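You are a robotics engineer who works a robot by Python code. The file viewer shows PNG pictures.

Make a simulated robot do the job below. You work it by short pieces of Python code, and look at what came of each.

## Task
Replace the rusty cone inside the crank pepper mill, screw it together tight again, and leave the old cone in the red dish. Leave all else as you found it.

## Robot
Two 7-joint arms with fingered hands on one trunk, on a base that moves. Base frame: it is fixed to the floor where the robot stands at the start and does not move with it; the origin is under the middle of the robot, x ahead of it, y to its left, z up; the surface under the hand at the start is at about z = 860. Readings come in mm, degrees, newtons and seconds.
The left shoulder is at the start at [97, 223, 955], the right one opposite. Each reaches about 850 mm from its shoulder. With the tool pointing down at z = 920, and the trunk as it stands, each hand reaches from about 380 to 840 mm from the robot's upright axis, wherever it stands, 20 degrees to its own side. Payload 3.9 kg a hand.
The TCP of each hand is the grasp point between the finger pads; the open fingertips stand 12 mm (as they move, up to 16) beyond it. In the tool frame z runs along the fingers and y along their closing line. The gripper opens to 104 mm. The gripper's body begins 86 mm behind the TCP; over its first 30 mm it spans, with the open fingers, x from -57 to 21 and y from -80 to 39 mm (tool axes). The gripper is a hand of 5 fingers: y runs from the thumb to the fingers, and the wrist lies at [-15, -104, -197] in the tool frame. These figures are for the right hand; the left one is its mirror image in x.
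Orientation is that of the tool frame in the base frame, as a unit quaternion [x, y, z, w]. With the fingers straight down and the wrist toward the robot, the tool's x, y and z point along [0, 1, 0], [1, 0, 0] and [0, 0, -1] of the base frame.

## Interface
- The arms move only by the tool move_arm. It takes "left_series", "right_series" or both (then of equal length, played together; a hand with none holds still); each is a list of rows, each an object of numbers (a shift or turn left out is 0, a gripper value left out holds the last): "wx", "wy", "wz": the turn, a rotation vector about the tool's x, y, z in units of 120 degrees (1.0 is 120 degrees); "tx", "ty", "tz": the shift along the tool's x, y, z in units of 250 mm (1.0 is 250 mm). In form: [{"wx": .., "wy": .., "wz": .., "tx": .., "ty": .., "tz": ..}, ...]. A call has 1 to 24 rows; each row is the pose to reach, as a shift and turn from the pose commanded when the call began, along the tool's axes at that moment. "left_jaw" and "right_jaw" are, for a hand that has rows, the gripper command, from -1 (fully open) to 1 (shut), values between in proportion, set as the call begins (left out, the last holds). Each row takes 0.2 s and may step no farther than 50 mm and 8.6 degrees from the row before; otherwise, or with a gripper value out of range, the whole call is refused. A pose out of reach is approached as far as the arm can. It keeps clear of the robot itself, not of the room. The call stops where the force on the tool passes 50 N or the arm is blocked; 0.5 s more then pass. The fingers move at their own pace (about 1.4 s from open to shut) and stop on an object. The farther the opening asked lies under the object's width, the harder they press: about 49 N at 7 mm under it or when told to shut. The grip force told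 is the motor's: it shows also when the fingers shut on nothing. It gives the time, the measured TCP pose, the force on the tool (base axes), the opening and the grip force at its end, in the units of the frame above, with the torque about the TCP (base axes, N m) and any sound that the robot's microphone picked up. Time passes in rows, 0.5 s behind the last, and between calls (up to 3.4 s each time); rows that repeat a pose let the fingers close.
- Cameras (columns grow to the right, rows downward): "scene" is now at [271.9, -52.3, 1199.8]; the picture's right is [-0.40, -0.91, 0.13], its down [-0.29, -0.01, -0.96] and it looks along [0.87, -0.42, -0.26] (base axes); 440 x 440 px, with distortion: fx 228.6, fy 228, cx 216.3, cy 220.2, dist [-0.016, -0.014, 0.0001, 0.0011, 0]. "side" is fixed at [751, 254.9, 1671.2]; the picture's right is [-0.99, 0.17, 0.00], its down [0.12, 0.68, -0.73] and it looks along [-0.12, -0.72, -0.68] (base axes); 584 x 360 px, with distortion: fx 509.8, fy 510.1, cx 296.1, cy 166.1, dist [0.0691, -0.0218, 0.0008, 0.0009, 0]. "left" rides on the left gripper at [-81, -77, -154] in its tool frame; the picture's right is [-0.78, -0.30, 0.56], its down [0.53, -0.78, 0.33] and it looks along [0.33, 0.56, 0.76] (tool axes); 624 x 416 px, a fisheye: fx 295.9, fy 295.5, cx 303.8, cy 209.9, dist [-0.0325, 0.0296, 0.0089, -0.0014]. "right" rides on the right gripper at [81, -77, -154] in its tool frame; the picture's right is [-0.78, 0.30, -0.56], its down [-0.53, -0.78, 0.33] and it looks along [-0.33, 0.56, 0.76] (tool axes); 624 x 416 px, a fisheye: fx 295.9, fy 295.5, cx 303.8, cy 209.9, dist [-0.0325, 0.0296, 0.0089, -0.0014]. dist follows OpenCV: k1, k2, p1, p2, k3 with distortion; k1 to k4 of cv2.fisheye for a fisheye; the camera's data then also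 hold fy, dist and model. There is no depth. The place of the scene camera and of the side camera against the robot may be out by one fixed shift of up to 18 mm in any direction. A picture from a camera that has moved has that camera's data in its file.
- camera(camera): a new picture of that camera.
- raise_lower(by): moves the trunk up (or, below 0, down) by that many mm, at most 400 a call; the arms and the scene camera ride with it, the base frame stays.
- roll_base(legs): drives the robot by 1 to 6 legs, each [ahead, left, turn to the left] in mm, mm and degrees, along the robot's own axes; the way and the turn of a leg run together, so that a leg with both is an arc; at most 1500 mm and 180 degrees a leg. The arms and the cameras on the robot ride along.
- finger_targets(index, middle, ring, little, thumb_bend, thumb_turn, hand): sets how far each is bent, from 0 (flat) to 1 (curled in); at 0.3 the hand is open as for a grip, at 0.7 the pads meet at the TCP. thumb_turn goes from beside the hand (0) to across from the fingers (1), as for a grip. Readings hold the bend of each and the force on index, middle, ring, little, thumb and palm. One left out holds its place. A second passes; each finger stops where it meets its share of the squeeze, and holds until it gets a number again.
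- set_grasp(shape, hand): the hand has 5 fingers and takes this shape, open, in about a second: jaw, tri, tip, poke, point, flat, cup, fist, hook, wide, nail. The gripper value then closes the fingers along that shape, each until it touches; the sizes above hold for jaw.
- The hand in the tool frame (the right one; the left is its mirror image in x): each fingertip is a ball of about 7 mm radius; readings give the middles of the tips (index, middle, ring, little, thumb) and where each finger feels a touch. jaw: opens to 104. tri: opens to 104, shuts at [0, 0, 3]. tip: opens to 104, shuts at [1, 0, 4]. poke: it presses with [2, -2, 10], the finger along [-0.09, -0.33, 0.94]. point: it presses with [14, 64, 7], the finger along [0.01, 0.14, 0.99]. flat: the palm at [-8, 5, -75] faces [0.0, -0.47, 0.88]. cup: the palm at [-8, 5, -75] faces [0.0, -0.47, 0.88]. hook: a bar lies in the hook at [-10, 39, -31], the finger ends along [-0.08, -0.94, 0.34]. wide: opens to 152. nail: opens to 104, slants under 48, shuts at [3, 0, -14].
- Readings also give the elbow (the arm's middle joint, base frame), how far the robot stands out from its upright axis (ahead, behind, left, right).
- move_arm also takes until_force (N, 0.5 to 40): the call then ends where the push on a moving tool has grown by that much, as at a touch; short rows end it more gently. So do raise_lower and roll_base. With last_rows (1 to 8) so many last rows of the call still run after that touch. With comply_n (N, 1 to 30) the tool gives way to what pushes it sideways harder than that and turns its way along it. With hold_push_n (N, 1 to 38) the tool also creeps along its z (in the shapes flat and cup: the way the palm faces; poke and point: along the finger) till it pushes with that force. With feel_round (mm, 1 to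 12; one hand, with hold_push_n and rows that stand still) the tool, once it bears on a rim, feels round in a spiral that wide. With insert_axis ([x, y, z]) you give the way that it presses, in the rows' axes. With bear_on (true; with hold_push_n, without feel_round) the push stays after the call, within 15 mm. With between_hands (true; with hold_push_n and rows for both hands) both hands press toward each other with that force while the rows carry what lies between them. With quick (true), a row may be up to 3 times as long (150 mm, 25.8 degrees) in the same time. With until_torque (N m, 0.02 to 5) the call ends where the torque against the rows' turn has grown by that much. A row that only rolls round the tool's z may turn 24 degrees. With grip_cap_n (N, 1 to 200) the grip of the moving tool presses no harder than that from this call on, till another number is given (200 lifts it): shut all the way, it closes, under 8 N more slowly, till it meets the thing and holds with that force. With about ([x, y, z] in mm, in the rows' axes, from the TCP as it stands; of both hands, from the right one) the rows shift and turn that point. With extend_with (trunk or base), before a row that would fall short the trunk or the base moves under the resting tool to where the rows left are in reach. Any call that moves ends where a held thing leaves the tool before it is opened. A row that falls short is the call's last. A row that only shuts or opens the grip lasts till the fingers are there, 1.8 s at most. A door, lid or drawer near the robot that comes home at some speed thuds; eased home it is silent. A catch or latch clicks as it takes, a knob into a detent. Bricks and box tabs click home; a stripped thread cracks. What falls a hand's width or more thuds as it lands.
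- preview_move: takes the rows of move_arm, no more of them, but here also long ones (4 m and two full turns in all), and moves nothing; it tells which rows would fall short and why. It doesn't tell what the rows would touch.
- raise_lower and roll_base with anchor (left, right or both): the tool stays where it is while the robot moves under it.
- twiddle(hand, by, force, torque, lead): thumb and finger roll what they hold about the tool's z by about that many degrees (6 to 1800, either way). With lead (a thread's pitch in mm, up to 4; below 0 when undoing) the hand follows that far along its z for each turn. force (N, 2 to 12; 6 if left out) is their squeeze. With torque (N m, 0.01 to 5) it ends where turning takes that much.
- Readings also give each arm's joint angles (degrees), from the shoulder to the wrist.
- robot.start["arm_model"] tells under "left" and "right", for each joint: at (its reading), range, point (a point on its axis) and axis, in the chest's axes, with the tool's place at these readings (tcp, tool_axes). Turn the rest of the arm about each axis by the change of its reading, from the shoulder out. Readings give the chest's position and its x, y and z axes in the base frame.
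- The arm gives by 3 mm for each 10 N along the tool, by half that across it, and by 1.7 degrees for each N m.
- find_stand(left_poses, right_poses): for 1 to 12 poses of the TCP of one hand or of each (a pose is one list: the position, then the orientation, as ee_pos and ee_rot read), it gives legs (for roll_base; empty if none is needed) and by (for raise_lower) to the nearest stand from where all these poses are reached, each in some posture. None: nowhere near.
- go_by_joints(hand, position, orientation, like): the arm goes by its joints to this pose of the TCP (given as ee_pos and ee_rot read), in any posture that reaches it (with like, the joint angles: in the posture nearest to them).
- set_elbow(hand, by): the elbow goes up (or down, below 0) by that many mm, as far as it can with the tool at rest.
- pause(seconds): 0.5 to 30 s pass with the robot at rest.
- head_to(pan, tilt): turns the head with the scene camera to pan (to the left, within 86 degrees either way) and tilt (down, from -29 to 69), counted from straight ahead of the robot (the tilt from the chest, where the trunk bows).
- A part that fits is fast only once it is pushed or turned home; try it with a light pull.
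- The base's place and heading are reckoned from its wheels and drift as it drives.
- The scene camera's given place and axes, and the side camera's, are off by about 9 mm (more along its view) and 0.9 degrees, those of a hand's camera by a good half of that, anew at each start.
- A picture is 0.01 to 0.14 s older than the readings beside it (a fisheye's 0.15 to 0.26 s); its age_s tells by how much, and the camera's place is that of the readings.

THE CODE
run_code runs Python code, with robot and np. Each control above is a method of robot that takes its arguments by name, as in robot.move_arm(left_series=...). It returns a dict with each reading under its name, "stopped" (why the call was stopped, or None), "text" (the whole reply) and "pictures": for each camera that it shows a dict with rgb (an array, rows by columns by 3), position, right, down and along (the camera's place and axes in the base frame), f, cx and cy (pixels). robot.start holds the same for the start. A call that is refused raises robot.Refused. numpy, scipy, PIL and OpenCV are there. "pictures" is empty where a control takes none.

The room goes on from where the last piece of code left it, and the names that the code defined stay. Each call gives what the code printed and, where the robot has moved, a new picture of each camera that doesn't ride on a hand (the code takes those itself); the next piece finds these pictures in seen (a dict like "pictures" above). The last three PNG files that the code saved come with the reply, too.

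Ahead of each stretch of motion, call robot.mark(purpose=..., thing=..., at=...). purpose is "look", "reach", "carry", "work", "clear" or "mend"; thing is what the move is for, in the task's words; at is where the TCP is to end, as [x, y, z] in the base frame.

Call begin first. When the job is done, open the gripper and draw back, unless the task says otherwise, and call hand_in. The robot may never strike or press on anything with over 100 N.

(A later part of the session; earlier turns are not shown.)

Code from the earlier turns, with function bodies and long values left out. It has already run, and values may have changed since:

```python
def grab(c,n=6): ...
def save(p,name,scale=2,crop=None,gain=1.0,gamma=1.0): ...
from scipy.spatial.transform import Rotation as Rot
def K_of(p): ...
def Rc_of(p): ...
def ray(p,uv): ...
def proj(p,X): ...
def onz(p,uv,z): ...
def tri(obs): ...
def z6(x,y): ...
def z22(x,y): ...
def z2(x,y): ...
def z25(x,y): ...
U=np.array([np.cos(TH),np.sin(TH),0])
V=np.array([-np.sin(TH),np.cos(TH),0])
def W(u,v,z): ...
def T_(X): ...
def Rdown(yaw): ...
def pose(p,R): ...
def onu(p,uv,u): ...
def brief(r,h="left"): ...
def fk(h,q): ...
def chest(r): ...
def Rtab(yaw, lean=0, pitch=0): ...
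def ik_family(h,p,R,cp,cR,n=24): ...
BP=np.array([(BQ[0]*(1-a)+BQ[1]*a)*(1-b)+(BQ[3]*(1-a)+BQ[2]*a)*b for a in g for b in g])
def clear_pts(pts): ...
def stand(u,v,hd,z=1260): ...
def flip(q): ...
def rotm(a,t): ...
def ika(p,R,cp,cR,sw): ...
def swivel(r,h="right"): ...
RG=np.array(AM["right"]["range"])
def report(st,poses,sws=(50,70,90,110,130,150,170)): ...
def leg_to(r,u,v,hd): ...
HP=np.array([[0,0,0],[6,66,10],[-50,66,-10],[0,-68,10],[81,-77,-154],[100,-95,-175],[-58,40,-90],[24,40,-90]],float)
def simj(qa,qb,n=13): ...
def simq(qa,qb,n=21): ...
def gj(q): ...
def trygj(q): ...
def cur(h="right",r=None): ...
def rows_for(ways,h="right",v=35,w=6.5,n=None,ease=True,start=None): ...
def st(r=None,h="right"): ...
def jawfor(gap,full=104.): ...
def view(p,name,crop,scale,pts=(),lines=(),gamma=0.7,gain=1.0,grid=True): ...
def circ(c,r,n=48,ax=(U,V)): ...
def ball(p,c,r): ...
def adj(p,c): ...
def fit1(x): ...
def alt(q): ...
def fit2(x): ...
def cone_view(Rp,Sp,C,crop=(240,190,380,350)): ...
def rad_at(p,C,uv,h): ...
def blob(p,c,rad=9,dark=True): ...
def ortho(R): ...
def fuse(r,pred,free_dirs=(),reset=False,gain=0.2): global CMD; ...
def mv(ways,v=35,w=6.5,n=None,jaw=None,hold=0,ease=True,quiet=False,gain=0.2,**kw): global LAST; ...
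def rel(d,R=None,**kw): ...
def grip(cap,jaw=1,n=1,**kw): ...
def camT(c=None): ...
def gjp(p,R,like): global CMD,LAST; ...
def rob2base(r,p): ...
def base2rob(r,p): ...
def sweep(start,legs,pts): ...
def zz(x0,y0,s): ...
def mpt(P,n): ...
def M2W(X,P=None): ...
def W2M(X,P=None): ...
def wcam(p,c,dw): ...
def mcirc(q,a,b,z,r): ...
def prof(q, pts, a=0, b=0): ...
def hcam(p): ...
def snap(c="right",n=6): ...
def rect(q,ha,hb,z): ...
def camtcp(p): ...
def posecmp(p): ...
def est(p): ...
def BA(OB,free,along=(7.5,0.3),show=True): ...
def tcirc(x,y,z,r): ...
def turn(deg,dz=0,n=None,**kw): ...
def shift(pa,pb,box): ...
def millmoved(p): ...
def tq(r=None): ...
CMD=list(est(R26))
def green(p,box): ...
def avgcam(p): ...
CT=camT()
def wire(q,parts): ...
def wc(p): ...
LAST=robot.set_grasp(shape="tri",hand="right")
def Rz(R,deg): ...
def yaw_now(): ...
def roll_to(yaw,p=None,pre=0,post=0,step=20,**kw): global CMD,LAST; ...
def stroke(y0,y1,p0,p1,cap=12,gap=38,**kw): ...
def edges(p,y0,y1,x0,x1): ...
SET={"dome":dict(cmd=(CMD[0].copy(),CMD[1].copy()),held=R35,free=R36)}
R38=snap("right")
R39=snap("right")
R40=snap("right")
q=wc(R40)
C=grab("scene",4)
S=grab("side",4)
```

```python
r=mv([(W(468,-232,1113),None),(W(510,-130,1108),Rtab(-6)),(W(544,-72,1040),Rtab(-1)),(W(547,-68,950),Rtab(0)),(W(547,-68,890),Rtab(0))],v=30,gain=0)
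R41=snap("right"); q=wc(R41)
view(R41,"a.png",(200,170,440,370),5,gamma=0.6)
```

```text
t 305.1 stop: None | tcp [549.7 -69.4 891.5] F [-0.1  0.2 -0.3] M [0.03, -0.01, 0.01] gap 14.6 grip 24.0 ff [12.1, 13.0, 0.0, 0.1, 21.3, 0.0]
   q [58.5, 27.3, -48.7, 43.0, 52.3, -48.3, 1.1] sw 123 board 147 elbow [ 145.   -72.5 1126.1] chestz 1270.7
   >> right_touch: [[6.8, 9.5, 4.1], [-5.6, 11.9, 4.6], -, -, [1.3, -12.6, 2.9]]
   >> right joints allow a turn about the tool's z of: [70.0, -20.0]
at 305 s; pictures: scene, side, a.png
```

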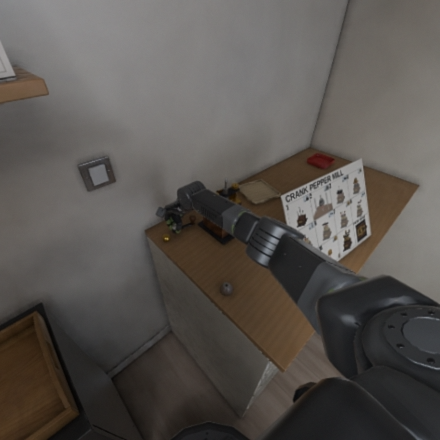

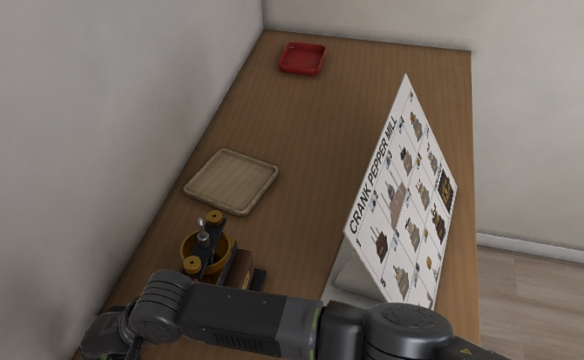

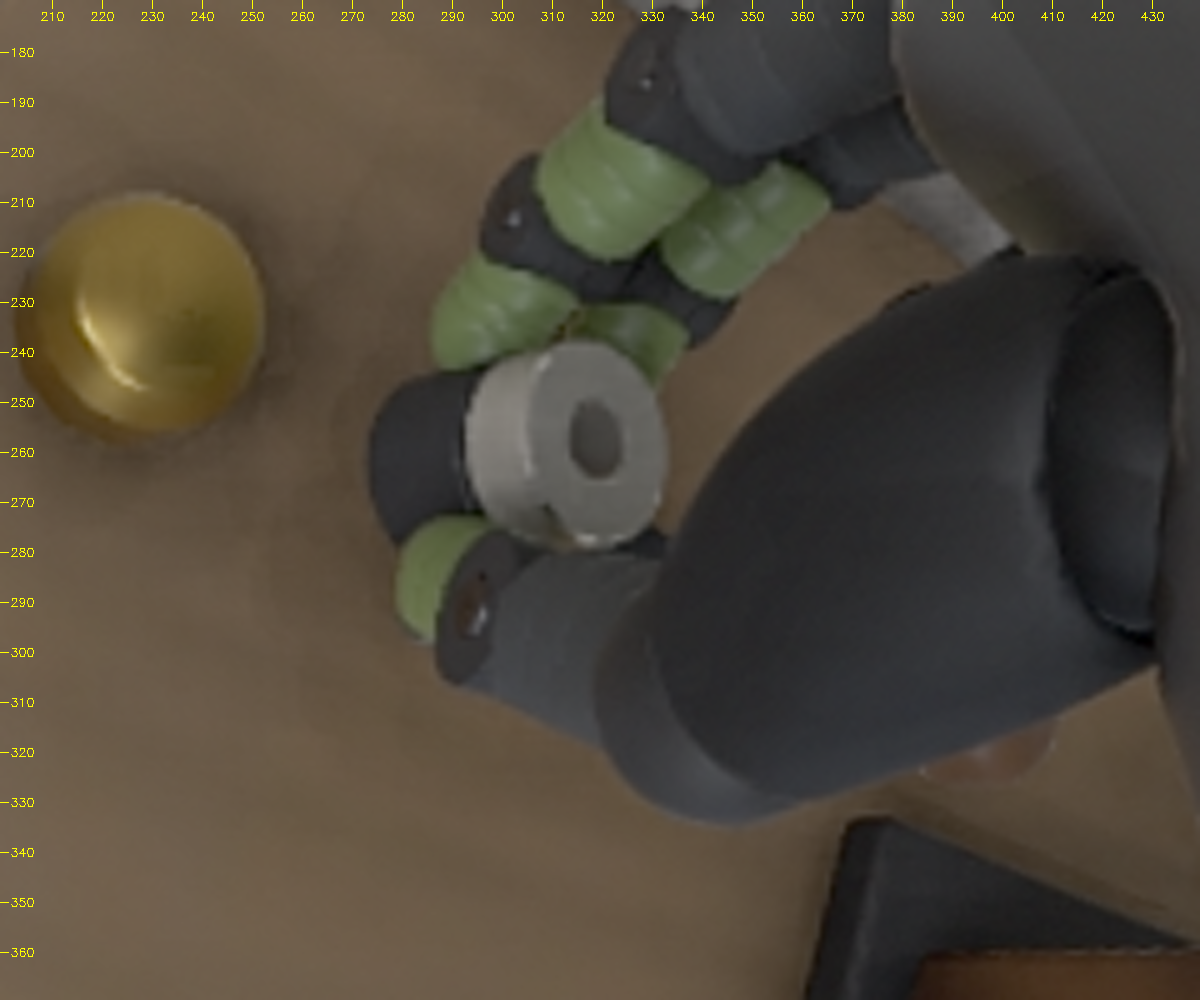

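```python
r=rel([0,0,-20],n=6,ease=False,until_force=2.5)
print(T_(CMD[0]))
R42=snap("right")
if r["stopped"] and T_(cur()[0])[2]<877.5:
    robot.mark(purpose="clear",thing="crank and washer of the pepper mill",at=W(547,-68,930).tolist())
    r=grip(None,jaw=jawfor(40),n=1)
    R43=snap("right")
    SET["crank"]=dict(cmd=(CMD[0].copy(),CMD[1].copy()),held=R42,free=R43)
    view(R43,"b.png",(200,170,440,370),5,gamma=0.6)
view(R42,"a.png",(200,170,440,370),5,gamma=0.6)
```

```text
t 306.7 stop: stopped in row 6 (right hand): the force on the tool changed by as much as was asked; the commanded pose now lies on the row's line, as far along as the tool got | tcp [547.7 -70.2 878.2] F [-0.2  0.2 -0.6] M [-0.02, 0.01, 0.01] gap 14.5 grip 23.7 ff [11.6, 13.8, 0.0, 0.0, 21.8, 0.1]
   q [57.5, 26.6, -48.5, 41.6, 52.2, -46.7, 0.3] sw 123 board 149 elbow [ 138.3  -65.8 1121.8] chestz 1270.7
   >> right_touch: [[6.9, 11.1, 4.2], [-5.6, 10.0, 4.8], -, -, [1.3, -13.4, 2.8]]
   >> right joints allow a turn about the tool's z of: [60.0, -20.0]
   >> stopped in row 6 (right hand): the force on the tool changed by as much as was asked; the commanded pose now lies on the row's line, as far along as the tool got
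[547.  -68.  878.2]
at 307 s; pictures: scene, side, a.png
```

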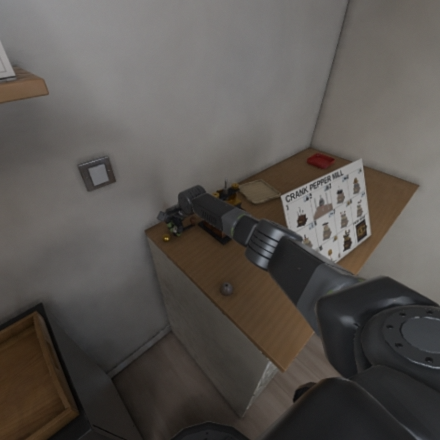

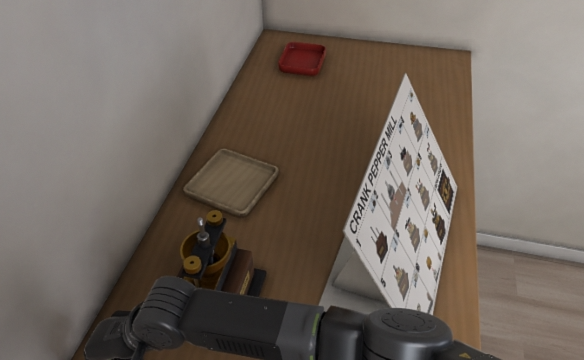

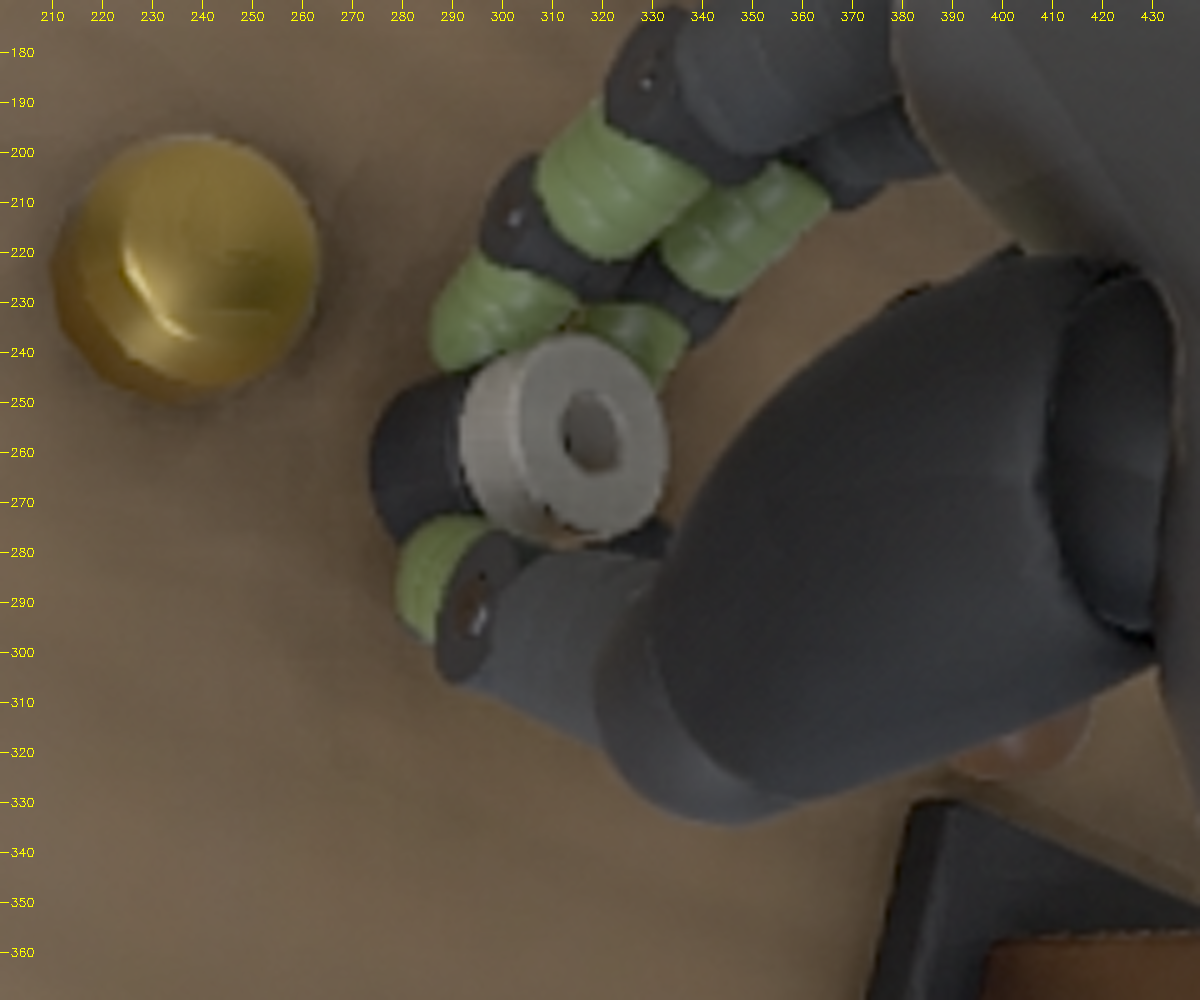

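```python
r=rel([0,0,-2.5],n=1,hold=2,ease=False)
R42=snap("right")
view(R42,"a.png",(200,170,440,370),5,gamma=0.6)
```

```text
t 307.4 stop: None | tcp [548.  -70.  877.8] F [-2.  -1.3  3.8] M [0.0, 0.01, 0.02] gap 14.5 grip 24.4 ff [11.6, 14.0, 0.1, 0.1, 22.8, 0.0]
   q [57.6, 26.3, -48.4, 40.8, 52.3, -46.3, -0.2] sw 123 board 151 elbow [ 142.5  -62.  1122.4] chestz 1271.0
   >> right_touch: [[7.4, 9.5, 4.4], [-5.6, 10.9, 4.5], -, -, [1.2, -13.2, 3.0]]
   >> right joints allow a turn about the tool's z of: [60.0, -20.0]
at 307 s; pictures: scene, side, a.png
```

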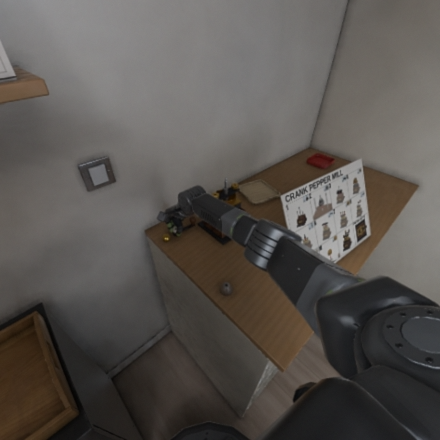

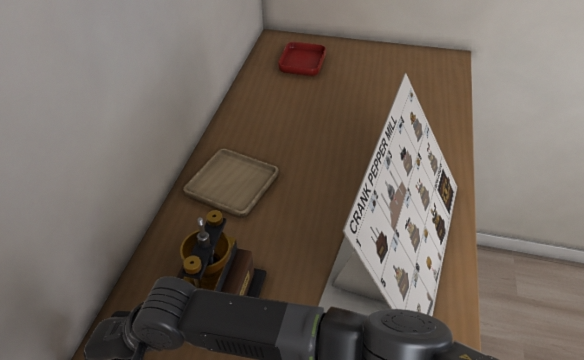

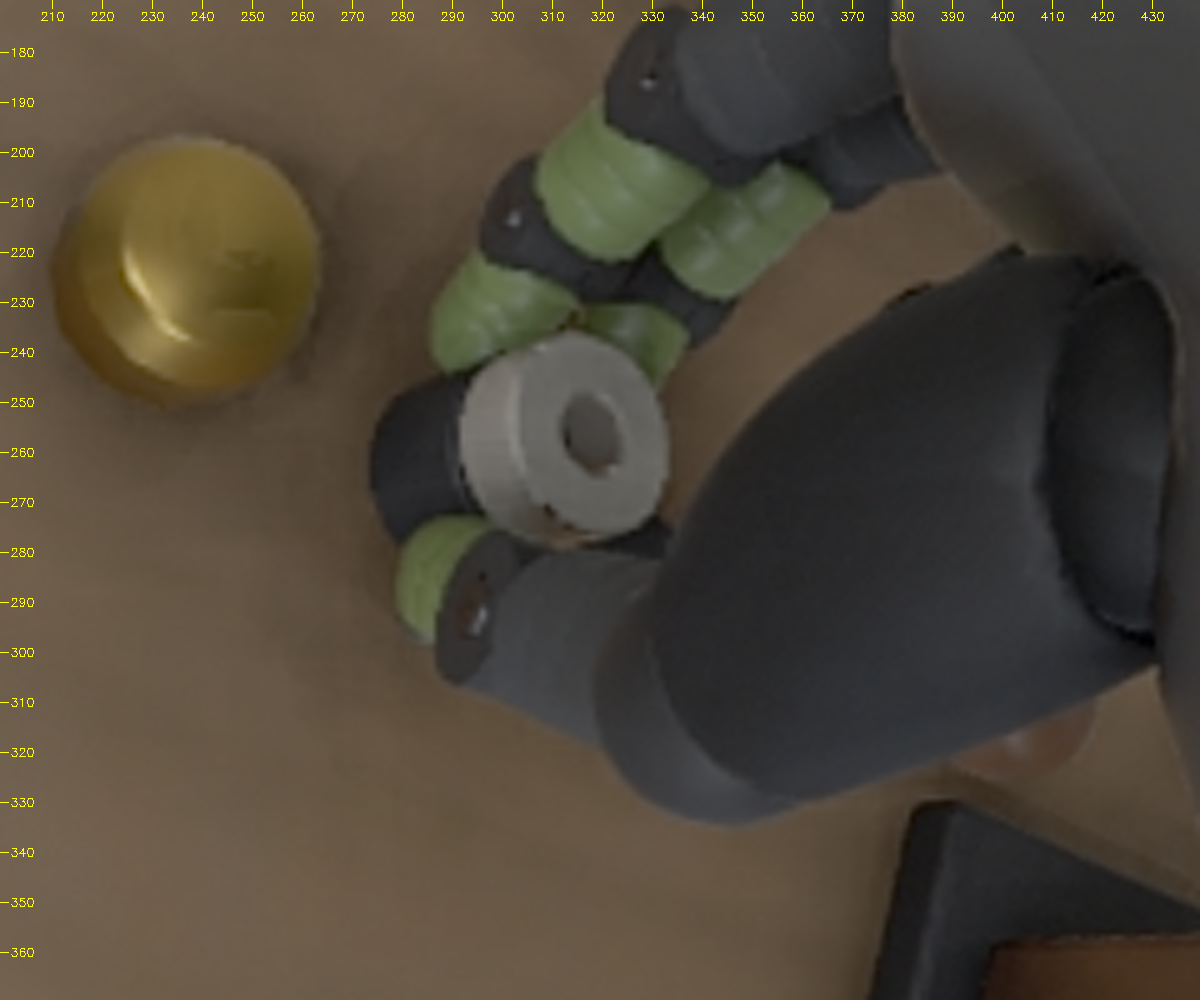

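```python
robot.mark(purpose="clear",thing="crank and washer of the pepper mill",at=W(547,-68,930).tolist())
r=grip(None,jaw=jawfor(38),n=1)
R43=snap("right")
SET["crank"]=dict(cmd=(CMD[0].copy(),CMD[1].copy()),held=R42,free=R43)
view(R43,"b.png",(200,170,440,370),5,gamma=0.6)
view(R38,"a.png",(190,215,250,275),14,gamma=0.6,gain=1.2)
```

```text
t 309.9 stop: None | tcp [547.  -69.3 876.6] F [-0.3 -0.8 -0.5] M [-0.01, 0.0, 0.03] gap 38.0 grip 0.1 ff [0.1, 0.0, 0.1, 0.0, 0.0, 0.0]
   q [57.6, 26.4, -48.4, 41.1, 52.2, -46.5, 0.0] sw 123 board 150 elbow [ 142.5  -62.  1122.4] chestz 1269.9
   >> right joints allow a turn about the tool's z of: [60.0, -20.0]
   tips [8.9, 26.5, 3.7] [0.3, -26.6, 2.7]
at 310 s; pictures: scene, side, b.png, a.png
```

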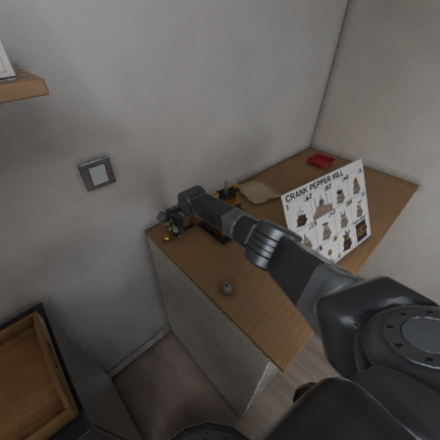

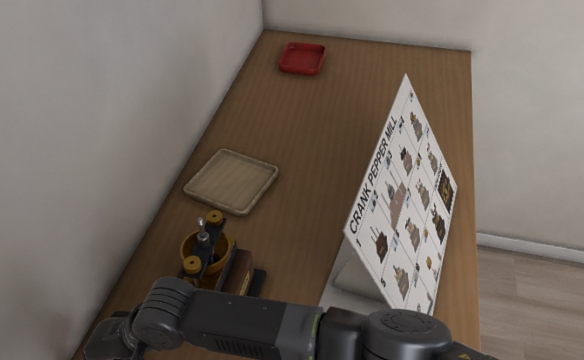

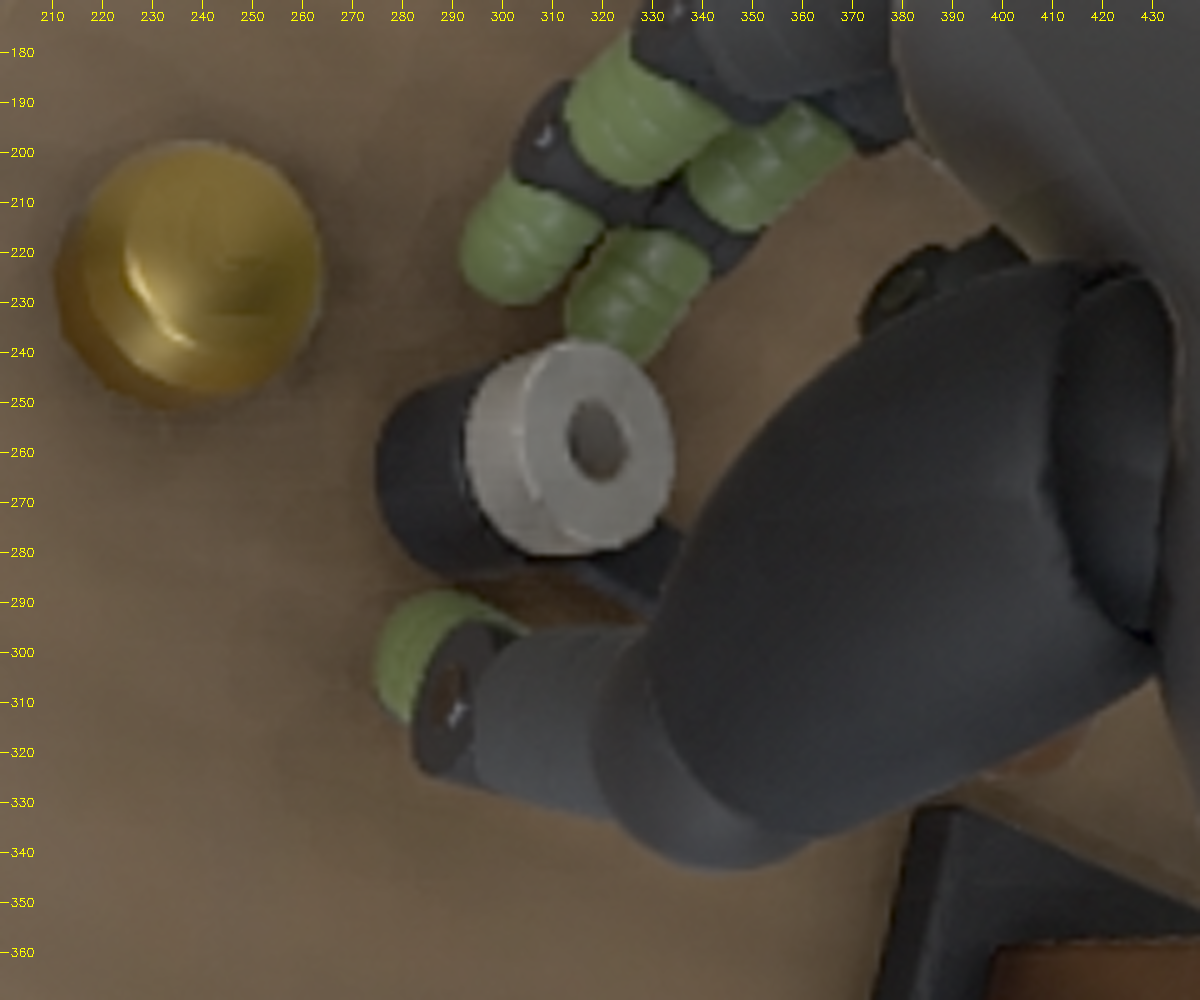

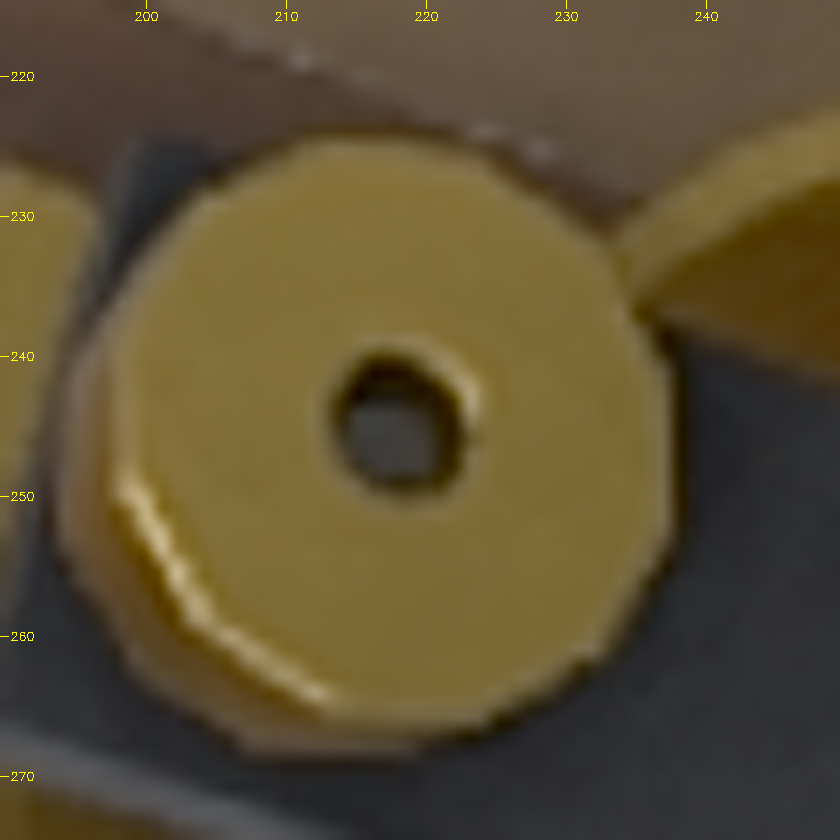

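```python
cp,cR=chest(LAST)
for nm,b in (("L",47.8),("R",-47.8)):
    for yaw in (30,20,10,0,-10,-30,-60,-90):
        s=""
        for sw in (90,105,120,130):
            o=ika(M2W([0,b,1034]),Rtab(yaw),cp,cR,sw)
            if o is None: s="far"; break
            q,pts,d=o; q=flip(q); m=np.minimum(q-RG[:,0],RG[:,1]-q); s+=" | %3d/%3d(j%d)"%(clear_pts(pts),m.min(),m.argmin()+1)
        print(nm,yaw,int(d),s)
print(T_(np.array([LAST["right_fingertips"]]).reshape(-1,3)) if False else LAST["right_fingertips"])
print(BP.min(0),BP.max(0))
```

```text
L 30 595  | 105/ 43(j4) |  92/ 43(j4) |  80/ 42(j6) |  74/ 38(j6)
L 20 578  | 104/ 52(j4) |  90/ 52(j4) |  77/ 46(j6) |  70/ 41(j6)
L 10 563  | 104/ 59(j4) |  89/ 56(j6) |  76/ 48(j6) |  69/ 43(j6)
L 0 549  | 105/ 60(j3) |  90/ 56(j6) |  77/ 49(j6) |  71/ 44(j6)
L -10 539  | 107/ 60(j3) |  93/ 55(j6) |  80/ 47(j6) |  75/ 42(j6)
L -30 527  | 117/ 55(j6) | 102/ 47(j6) |  91/ 40(j6) |  89/ 36(j6)
L -60 538  | 134/ 37(j6) | 119/ 30(j6) | 112/ 25(j6) | 113/ 23(j6)
L -90 578  | 156/ 21(j6) | 143/ 16(j6) | 139/ 13(j6) | 142/ 11(j6)
R 30 578 far
R 20 578 far
R 10 623  | 105/ 23(j4) |  99/ 23(j4) |  92/ 23(j4) |  89/ 23(j4)
R 0 608  | 104/ 36(j4) |  95/ 36(j4) |  85/ 36(j4) |  79/ 36(j4)
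R -10 595  | 104/ 44(j4) |  92/ 44(j4) |  81/ 44(j4) |  74/ 44(j4)
R -30 579  | 104/ 52(j4) |  90/ 52(j4) |  77/ 50(j6) |  69/ 46(j6)
R -60 582  | 112/ 47(j6) |  98/ 42(j6) |  87/ 37(j6) |  83/ 35(j6)
R -90 616  | 139/ 30(j4) | 131/ 30(j4) | 127/ 28(j6) | 126/ 27(j6)
[[8.9, 26.5, 3.7], [-8.2, 27.1, 4.3], [-24.5, -5.6, -55.9], [-37.4, -7.7, -62.9], [0.3, -26.6, 2.7]]
[  40. -635.  876.] [ 239. -208. 1135.]
at 310 s; pictures: none, as the robot has not moved
```

```python
def onx(p,uv,x):
    d=ray(p,uv); o=np.array(p["position"],float); return o+d*(x-o[0])/d[0]
for nm,uv,x in [("idxDIP",(312,199),8.5),("idxPIP",(338,163),8.5),("midDIP",(343,217),-9),("ringkn",(383,231),-26),("ringkn2",(398,222),-26),("tipI",(302,219),8.9),("tipM",(323,231),-8.2)]:
    print(nm,onx(CT,uv,x))
print(proj(CT,np.array(LAST["right_fingertips"],float)))
view(R43,"a.png",(280,110,500,330),5,gamma=0.45,gain=1.3)
print(HP.shape,HP[:40])
Lc=grab("left",2); save(Lc,"l.png",scale=1.5,gamma=0.8)
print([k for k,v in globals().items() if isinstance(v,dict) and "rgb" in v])
```

```text
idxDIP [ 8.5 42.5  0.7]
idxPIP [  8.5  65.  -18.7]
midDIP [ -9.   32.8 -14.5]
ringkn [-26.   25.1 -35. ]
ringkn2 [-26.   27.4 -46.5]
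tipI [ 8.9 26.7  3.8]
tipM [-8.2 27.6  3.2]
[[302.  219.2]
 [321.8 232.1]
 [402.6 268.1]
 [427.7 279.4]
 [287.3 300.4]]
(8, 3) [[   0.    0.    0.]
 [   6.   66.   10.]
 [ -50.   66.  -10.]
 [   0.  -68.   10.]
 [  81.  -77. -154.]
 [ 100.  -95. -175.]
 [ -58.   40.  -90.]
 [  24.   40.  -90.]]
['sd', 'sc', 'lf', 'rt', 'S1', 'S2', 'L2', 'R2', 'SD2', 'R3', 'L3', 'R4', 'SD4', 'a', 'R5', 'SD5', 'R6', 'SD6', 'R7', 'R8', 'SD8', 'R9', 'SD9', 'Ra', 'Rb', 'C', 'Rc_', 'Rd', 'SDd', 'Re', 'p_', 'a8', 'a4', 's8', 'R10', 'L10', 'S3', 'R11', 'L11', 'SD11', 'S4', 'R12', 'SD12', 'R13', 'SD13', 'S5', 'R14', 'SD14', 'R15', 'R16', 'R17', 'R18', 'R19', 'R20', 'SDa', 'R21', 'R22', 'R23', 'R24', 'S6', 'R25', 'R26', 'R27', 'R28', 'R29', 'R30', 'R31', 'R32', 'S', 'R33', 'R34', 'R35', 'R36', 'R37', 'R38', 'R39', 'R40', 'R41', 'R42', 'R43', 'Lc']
at 310 s; pictures: a.png, l.png
```

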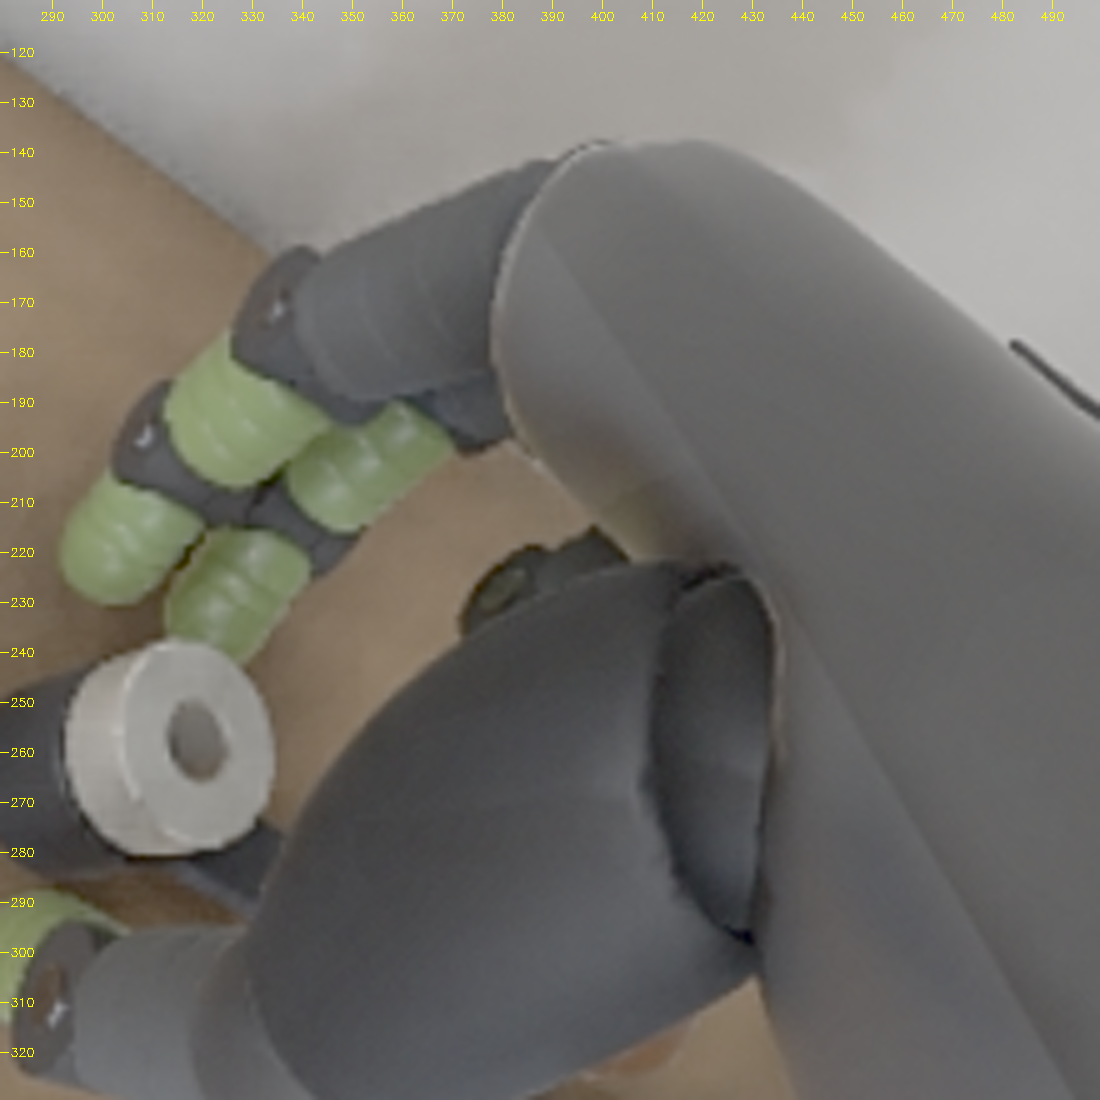

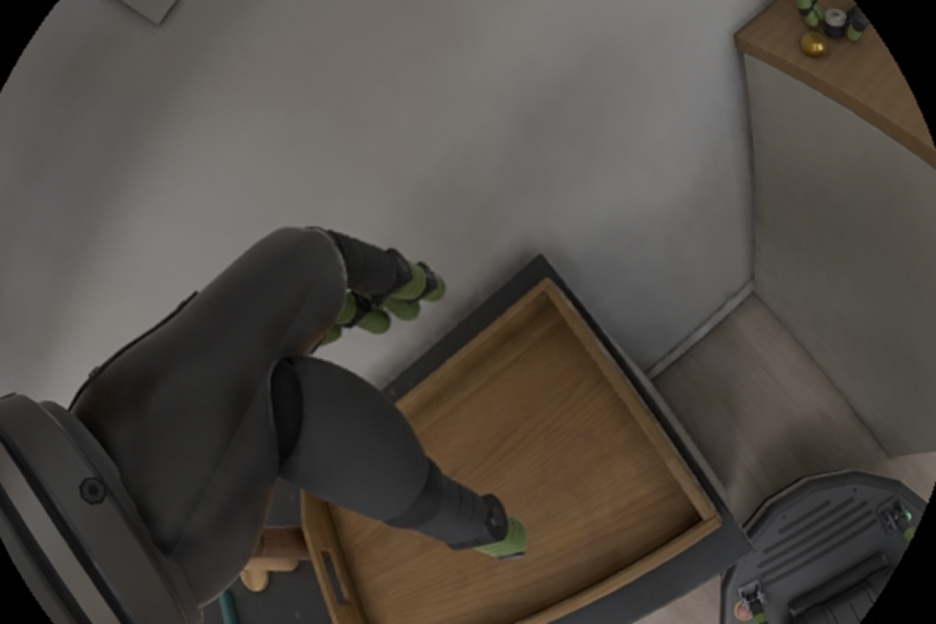

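```python
NL=lambda z,a=0,b=0: M2W([a,47.8+b,z]); NR=lambda z,a=0,b=0: M2W([a,-47.8+b,z])
robot.mark(purpose="reach",thing="left thumb nut of the pepper mill",at=NL(1034).tolist())
r=mv([(W(547,-68,925),None),(W(520,-90,1030),Rtab(-22,-4)),(NL(1075,8,20),Rtab(-46,-8)),(NL(1052),Rtab(-50,-8))],v=42,w=7.5,gain=0,hold=1)
R44=snap("right"); q=wc(R44)
print(W2M(est(R44)[0]))
view(R44,"a.png",(220,150,440,350),5,lines=wire(q,["nuts","bridge"])+[mcirc(q,0,0,1042.7,9),mcirc(q,0,0,1074,4)],gamma=0.6)
```

```text
t 312.7 stop: None | tcp [ 459.7 -192.  1049.8] F [ 0.1  0.2 -0.1] M [-0.02, -0.01, 0.0] gap 38.0 grip 0.0 ff [0.1, 0.0, 0.1, 0.0, 0.1, 0.1]
   q [65.2, 41.8, -47.6, 68.9, 27.5, -91.0, 52.3] sw 121 board 120 elbow [ 111.8 -136.6 1176.8] chestz 1270.3
   >> right joints allow a turn about the tool's z of: [60.0, -90.0]
[  -1.    46.7 1049.7]
at 313 s; pictures: scene, side, a.png
```

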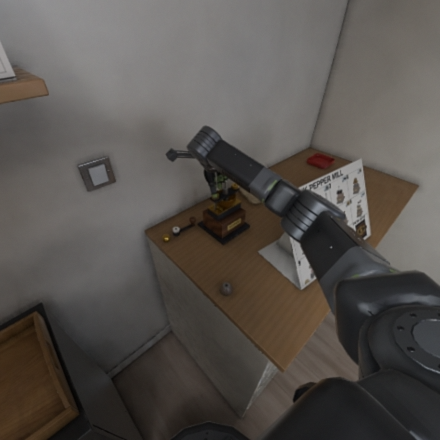

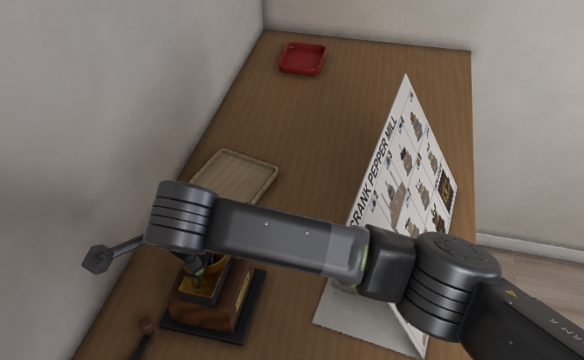

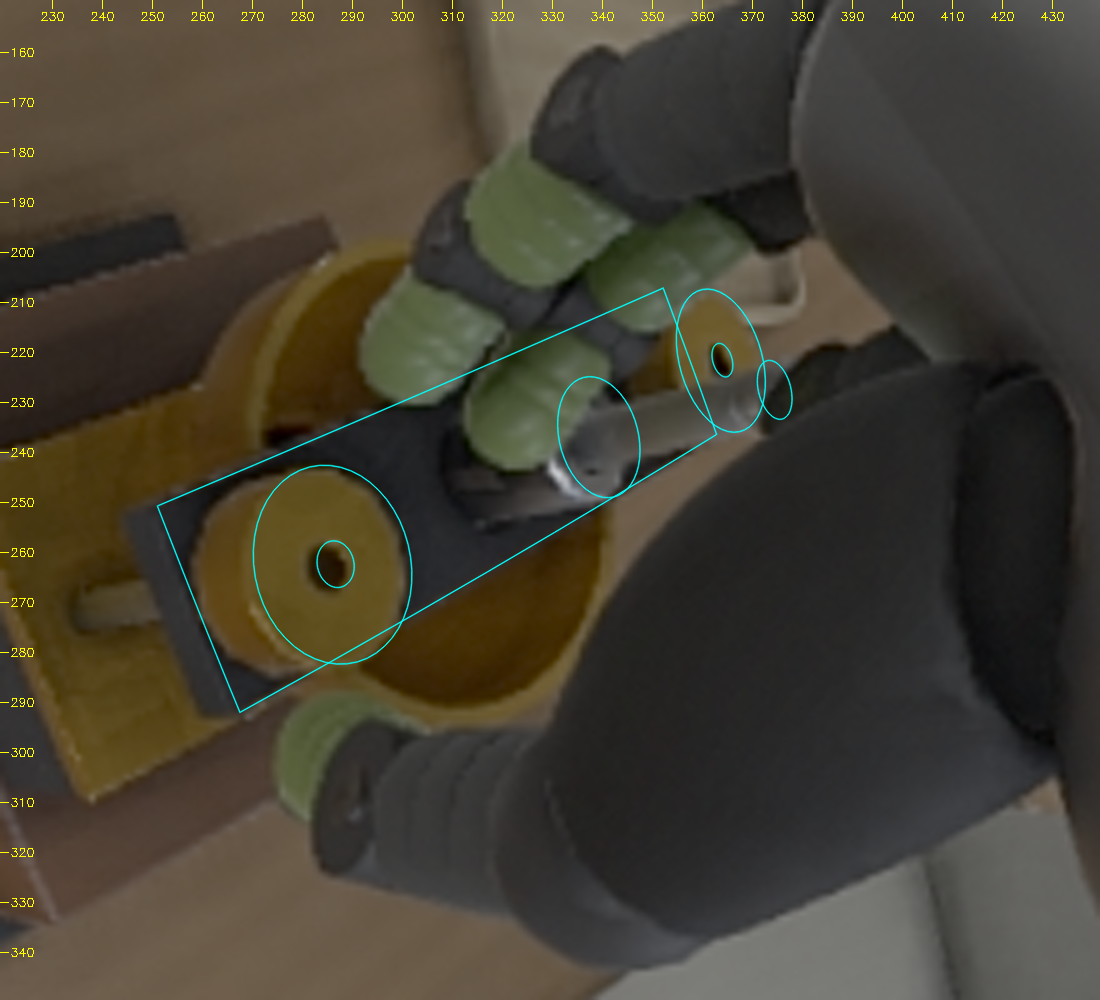

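```python
r=mv([(NL(1034.5,0.5,0.7),None)],n=3,hold=1,gain=0,ease=False)
print(W2M(cur()[0]))
assert r["stopped"] is None and np.linalg.norm(r["right_ft_force"])<2.5
r=grip(22,n=1)
R45=snap("right"); q=wc(R45)
print(W2M(est(R45)[0]))
view(R45,"a.png",(240,170,440,330),6,lines=wire(q,["nuts"])+[mcirc(q,0,0,1042.7,9),mcirc(q,0,0,1072,4)],gamma=0.6)
```

```text
t 313.7 stop: None | tcp [ 461.5 -189.8 1033.4] F [ 1.1 -0.1 -0.2] M [0.04, 0.0, -0.03] gap 38.0 grip 0.0 ff [0.0, 0.0, 0.0, 0.1, 0.1, 0.1]
   q [63.5, 41.5, -47.8, 68.7, 26.9, -89.5, 53.3] sw 120 board 116 elbow [ 109.9 -135.3 1173.4] chestz 1270.3
   >> right joints allow a turn about the tool's z of: [60.0, -90.0]
[   0.3   48.3 1033.4]
t 315.4 stop: None | tcp [ 461.6 -189.5 1032.9] F [ 0.5 -0.1  0.2] M [0.02, -0.02, 0.02] gap 16.0 grip 22.1 ff [10.0, 10.4, 0.1, 0.1, 20.2, 0.0]
   q [63.4, 41.5, -47.8, 68.8, 26.9, -89.5, 53.3] sw 120 board 115 elbow [ 107.1 -136.9 1170. ] chestz 1270.3
   >> right_touch: [[6.4, 11.3, 4.0], [-8.1, 9.4, 4.0], -, -, [0.3, -12.0, 2.8]]
   >> right joints allow a turn about the tool's z of: [60.0, -90.0]
   tips [9.1, 15.6, 4.8] [0.5, -16.6, 3.2]
[   0.2   48.3 1032.4]
at 315 s; pictures: scene, side, a.png
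```

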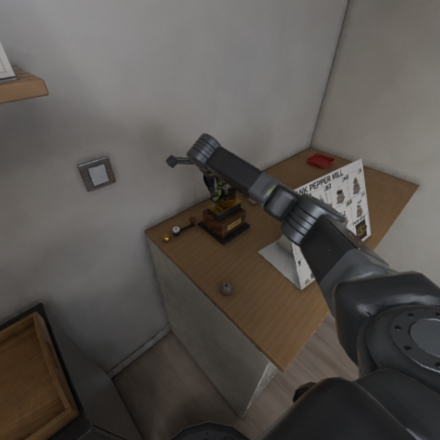

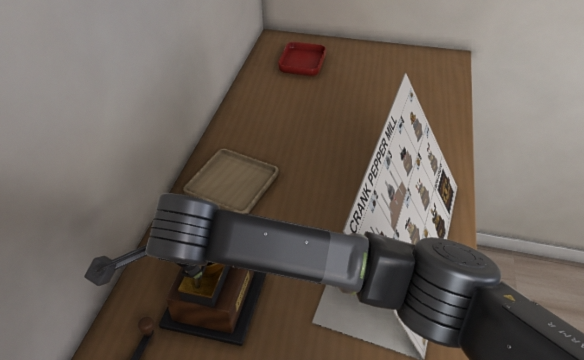

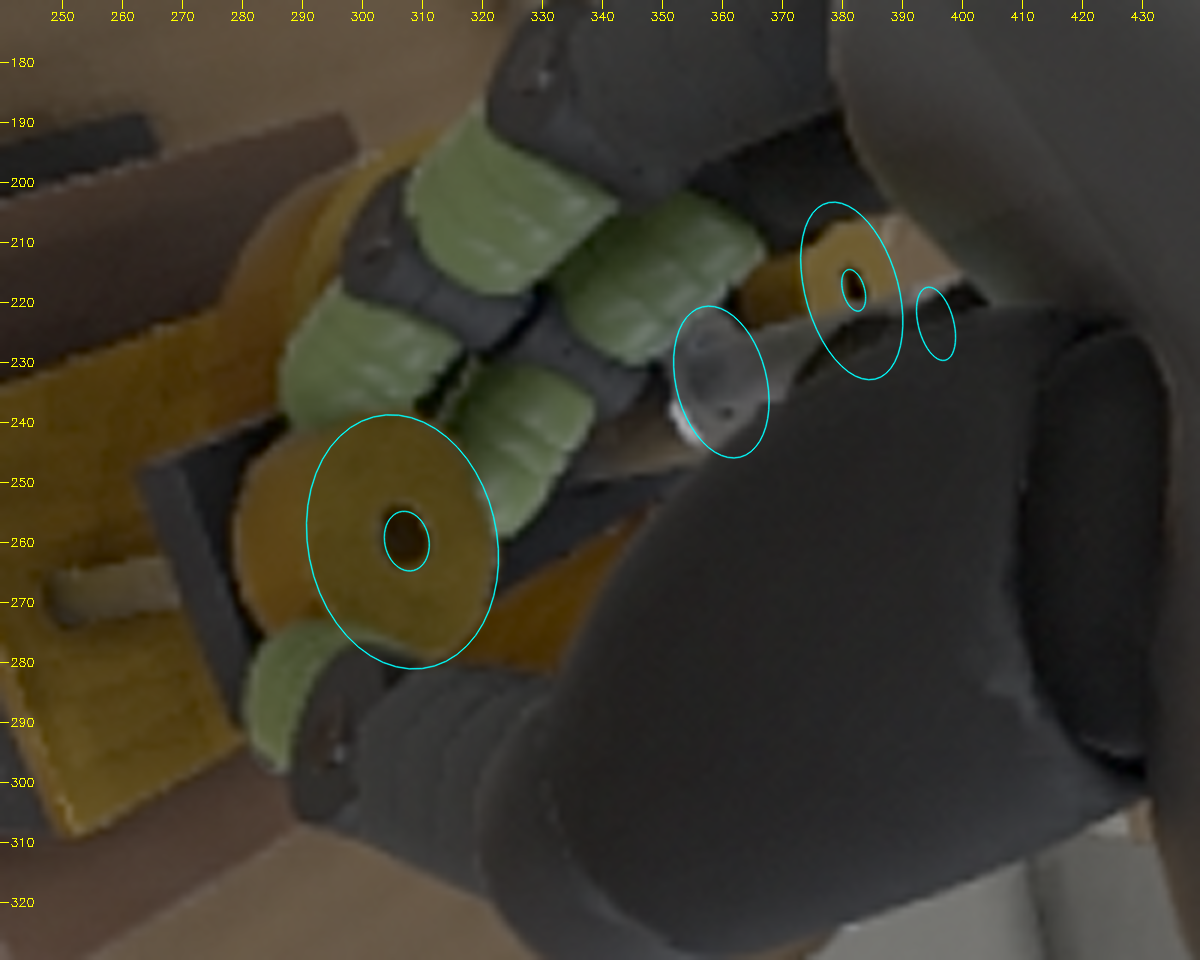

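```python
def Rw(R,deg): return Rot.from_euler("z",deg,degrees=True).as_matrix()@R
def spin(yaw,p=None,pre=0,post=0,step=8,**kw):
    # turn about the vertical through the TCP
    global LAST,CMD
    p0,R0=CMD; p=p0 if p is None else np.array(p,float); y0=yaw_now(); d=yaw-y0; n=max(1,int(np.ceil(abs(d)/step-1e-6)))
    t=R0.T@(p-p0)/250; ax=R0.T@np.array([0,0,1.]); rows=[dict(tx=0.)]*pre
    for i in range(1,n+1):
        s=i/n; w_=ax*d*s/120; rows.append(dict(tx=float(t[0]*s),ty=float(t[1]*s),tz=float(t[2]*s),wx=float(w_[0]),wy=float(w_[1]),wz=float(w_[2])))
    rows+=[rows[-1]]*post
    if abs(d)/n>8.5: kw["quick"]=True
    LAST=robot.move_arm(right_series=rows,**kw)
    if LAST["stopped"] or "out of reach" in LAST["text"]:
        pm,Rm_=cur(); y=Rm_[:,1]; ym=np.degrees(np.arctan2(y@V,y@U)); s=(ym-y0)/d if abs(d)>1e-6 else 1; CMD=[p0+(p-p0)*np.clip(s,0,1),Rw(R0,d*s)]
    else: CMD=[p,Rw(R0,d)]
    return LAST
robot.mark(purpose="work",thing="left thumb nut of the pepper mill",at=NL(1034).tolist())
for y in (-42,-34,-26,-18):
    r=spin(y,step=4); print(y,W2M(cur()[0]),end=""); tq()
    if r["stopped"] or abs(r["right_wrist_torque"][2])>0.5 or np.linalg.norm(r["right_ft_force"])>9: break
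print(r["right_finger forces"],r.get("right_touch"))
R46=snap("right"); q=wc(R46)
view(R46,"a.png",(240,170,440,330),6,lines=wire(q,["nuts"]),gamma=0.6)
```

```text
-42 [   0.3   48.9 1033.1]   Mz -0.02 F [-0.2, -2.1, 0.4] gap 15.5 grip 21.7 [10.1, 12.3] 20.2 tips x [9.1, -9.7, 0.0] None []
-34 [   0.3   47.7 1032.6]   Mz -0.03 F [1.4, -1.2, -1.9] gap 15.2 grip 22.1 [10.2, 12.8] 19.9 tips x [9.1, -9.7, -1.4] None []
-26 [   0.2   47.6 1032.4]   Mz 0.02 F [0.9, -0.8, 0.0] gap 15.2 grip 21.9 [10.1, 12.9] 20.4 tips x [9.1, -9.7, -1.4] None []
-18 [   0.2   47.6 1032.4]   Mz -0.05 F [-0.6, 0.3, -0.8] gap 15.1 grip 22.3 [9.8, 12.2] 21.0 tips x [9.1, -9.7, -1.4] None []
[9.8, 12.2, 0.1, 0.0, 21.0, 0.0] [[6.1, 11.0, 4.1], [-8.1, 9.7, 3.8], None, None, [-0.8, -12.3, 3.1]]
at 319 s; pictures: scene, side, a.png
```

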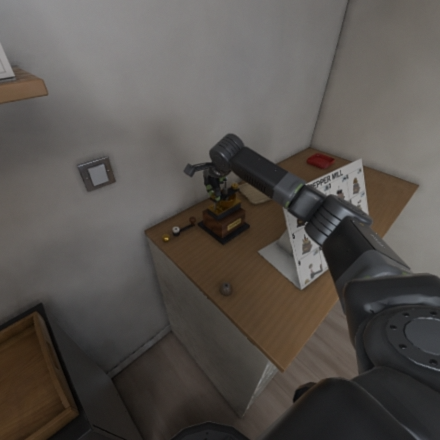

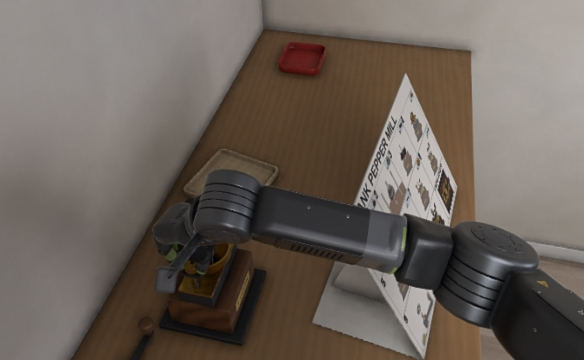

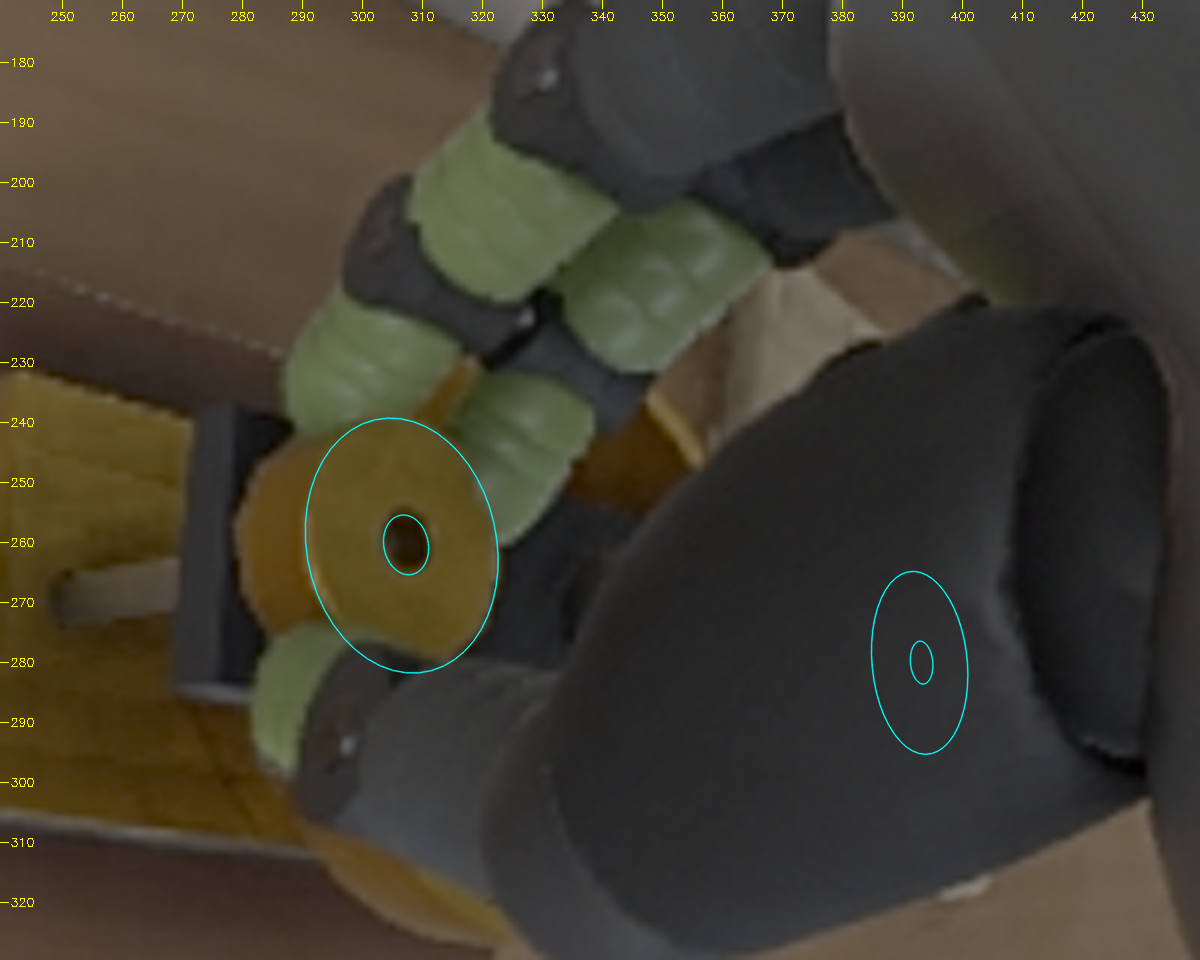

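```python
r=spin(30,NL(1034.8,0.5,0.5),step=8,until_force=6); st()
R47=snap("right"); q=wc(R47)
NLT=80
view(R47,"a.png",(240,170,440,330),6,lines=wire(q,["nuts"]),gamma=0.6)
S=grab("side",4); save(S,"s.png",scale=3,crop=(100,80,500,360),gamma=0.8)
```

```text
t 321.1 stop: None | tcp [ 461.1 -191.  1032.7] F [-1.7  1.5  0.4] M [0.01, -0.03, 0.01] gap 15.1 grip 22.1 ff [11.0, 11.3, 0.0, 0.0, 20.8, 0.1]
   q [61.2, 50.1, -40.5, 59.0, 78.4, -68.3, -42.8] sw 122 board 77 elbow [  68.7 -168.9 1179.8] chestz 1271.9
   >> right_touch: [[6.8, 10.8, 4.1], [-7.8, 9.9, 3.7], -, -, [-0.9, -12.0, 2.2]]
   >> right joints allow a turn about the tool's z of: [160.0, -30.0]
at 321 s; pictures: scene, side, a.png, s.png
```

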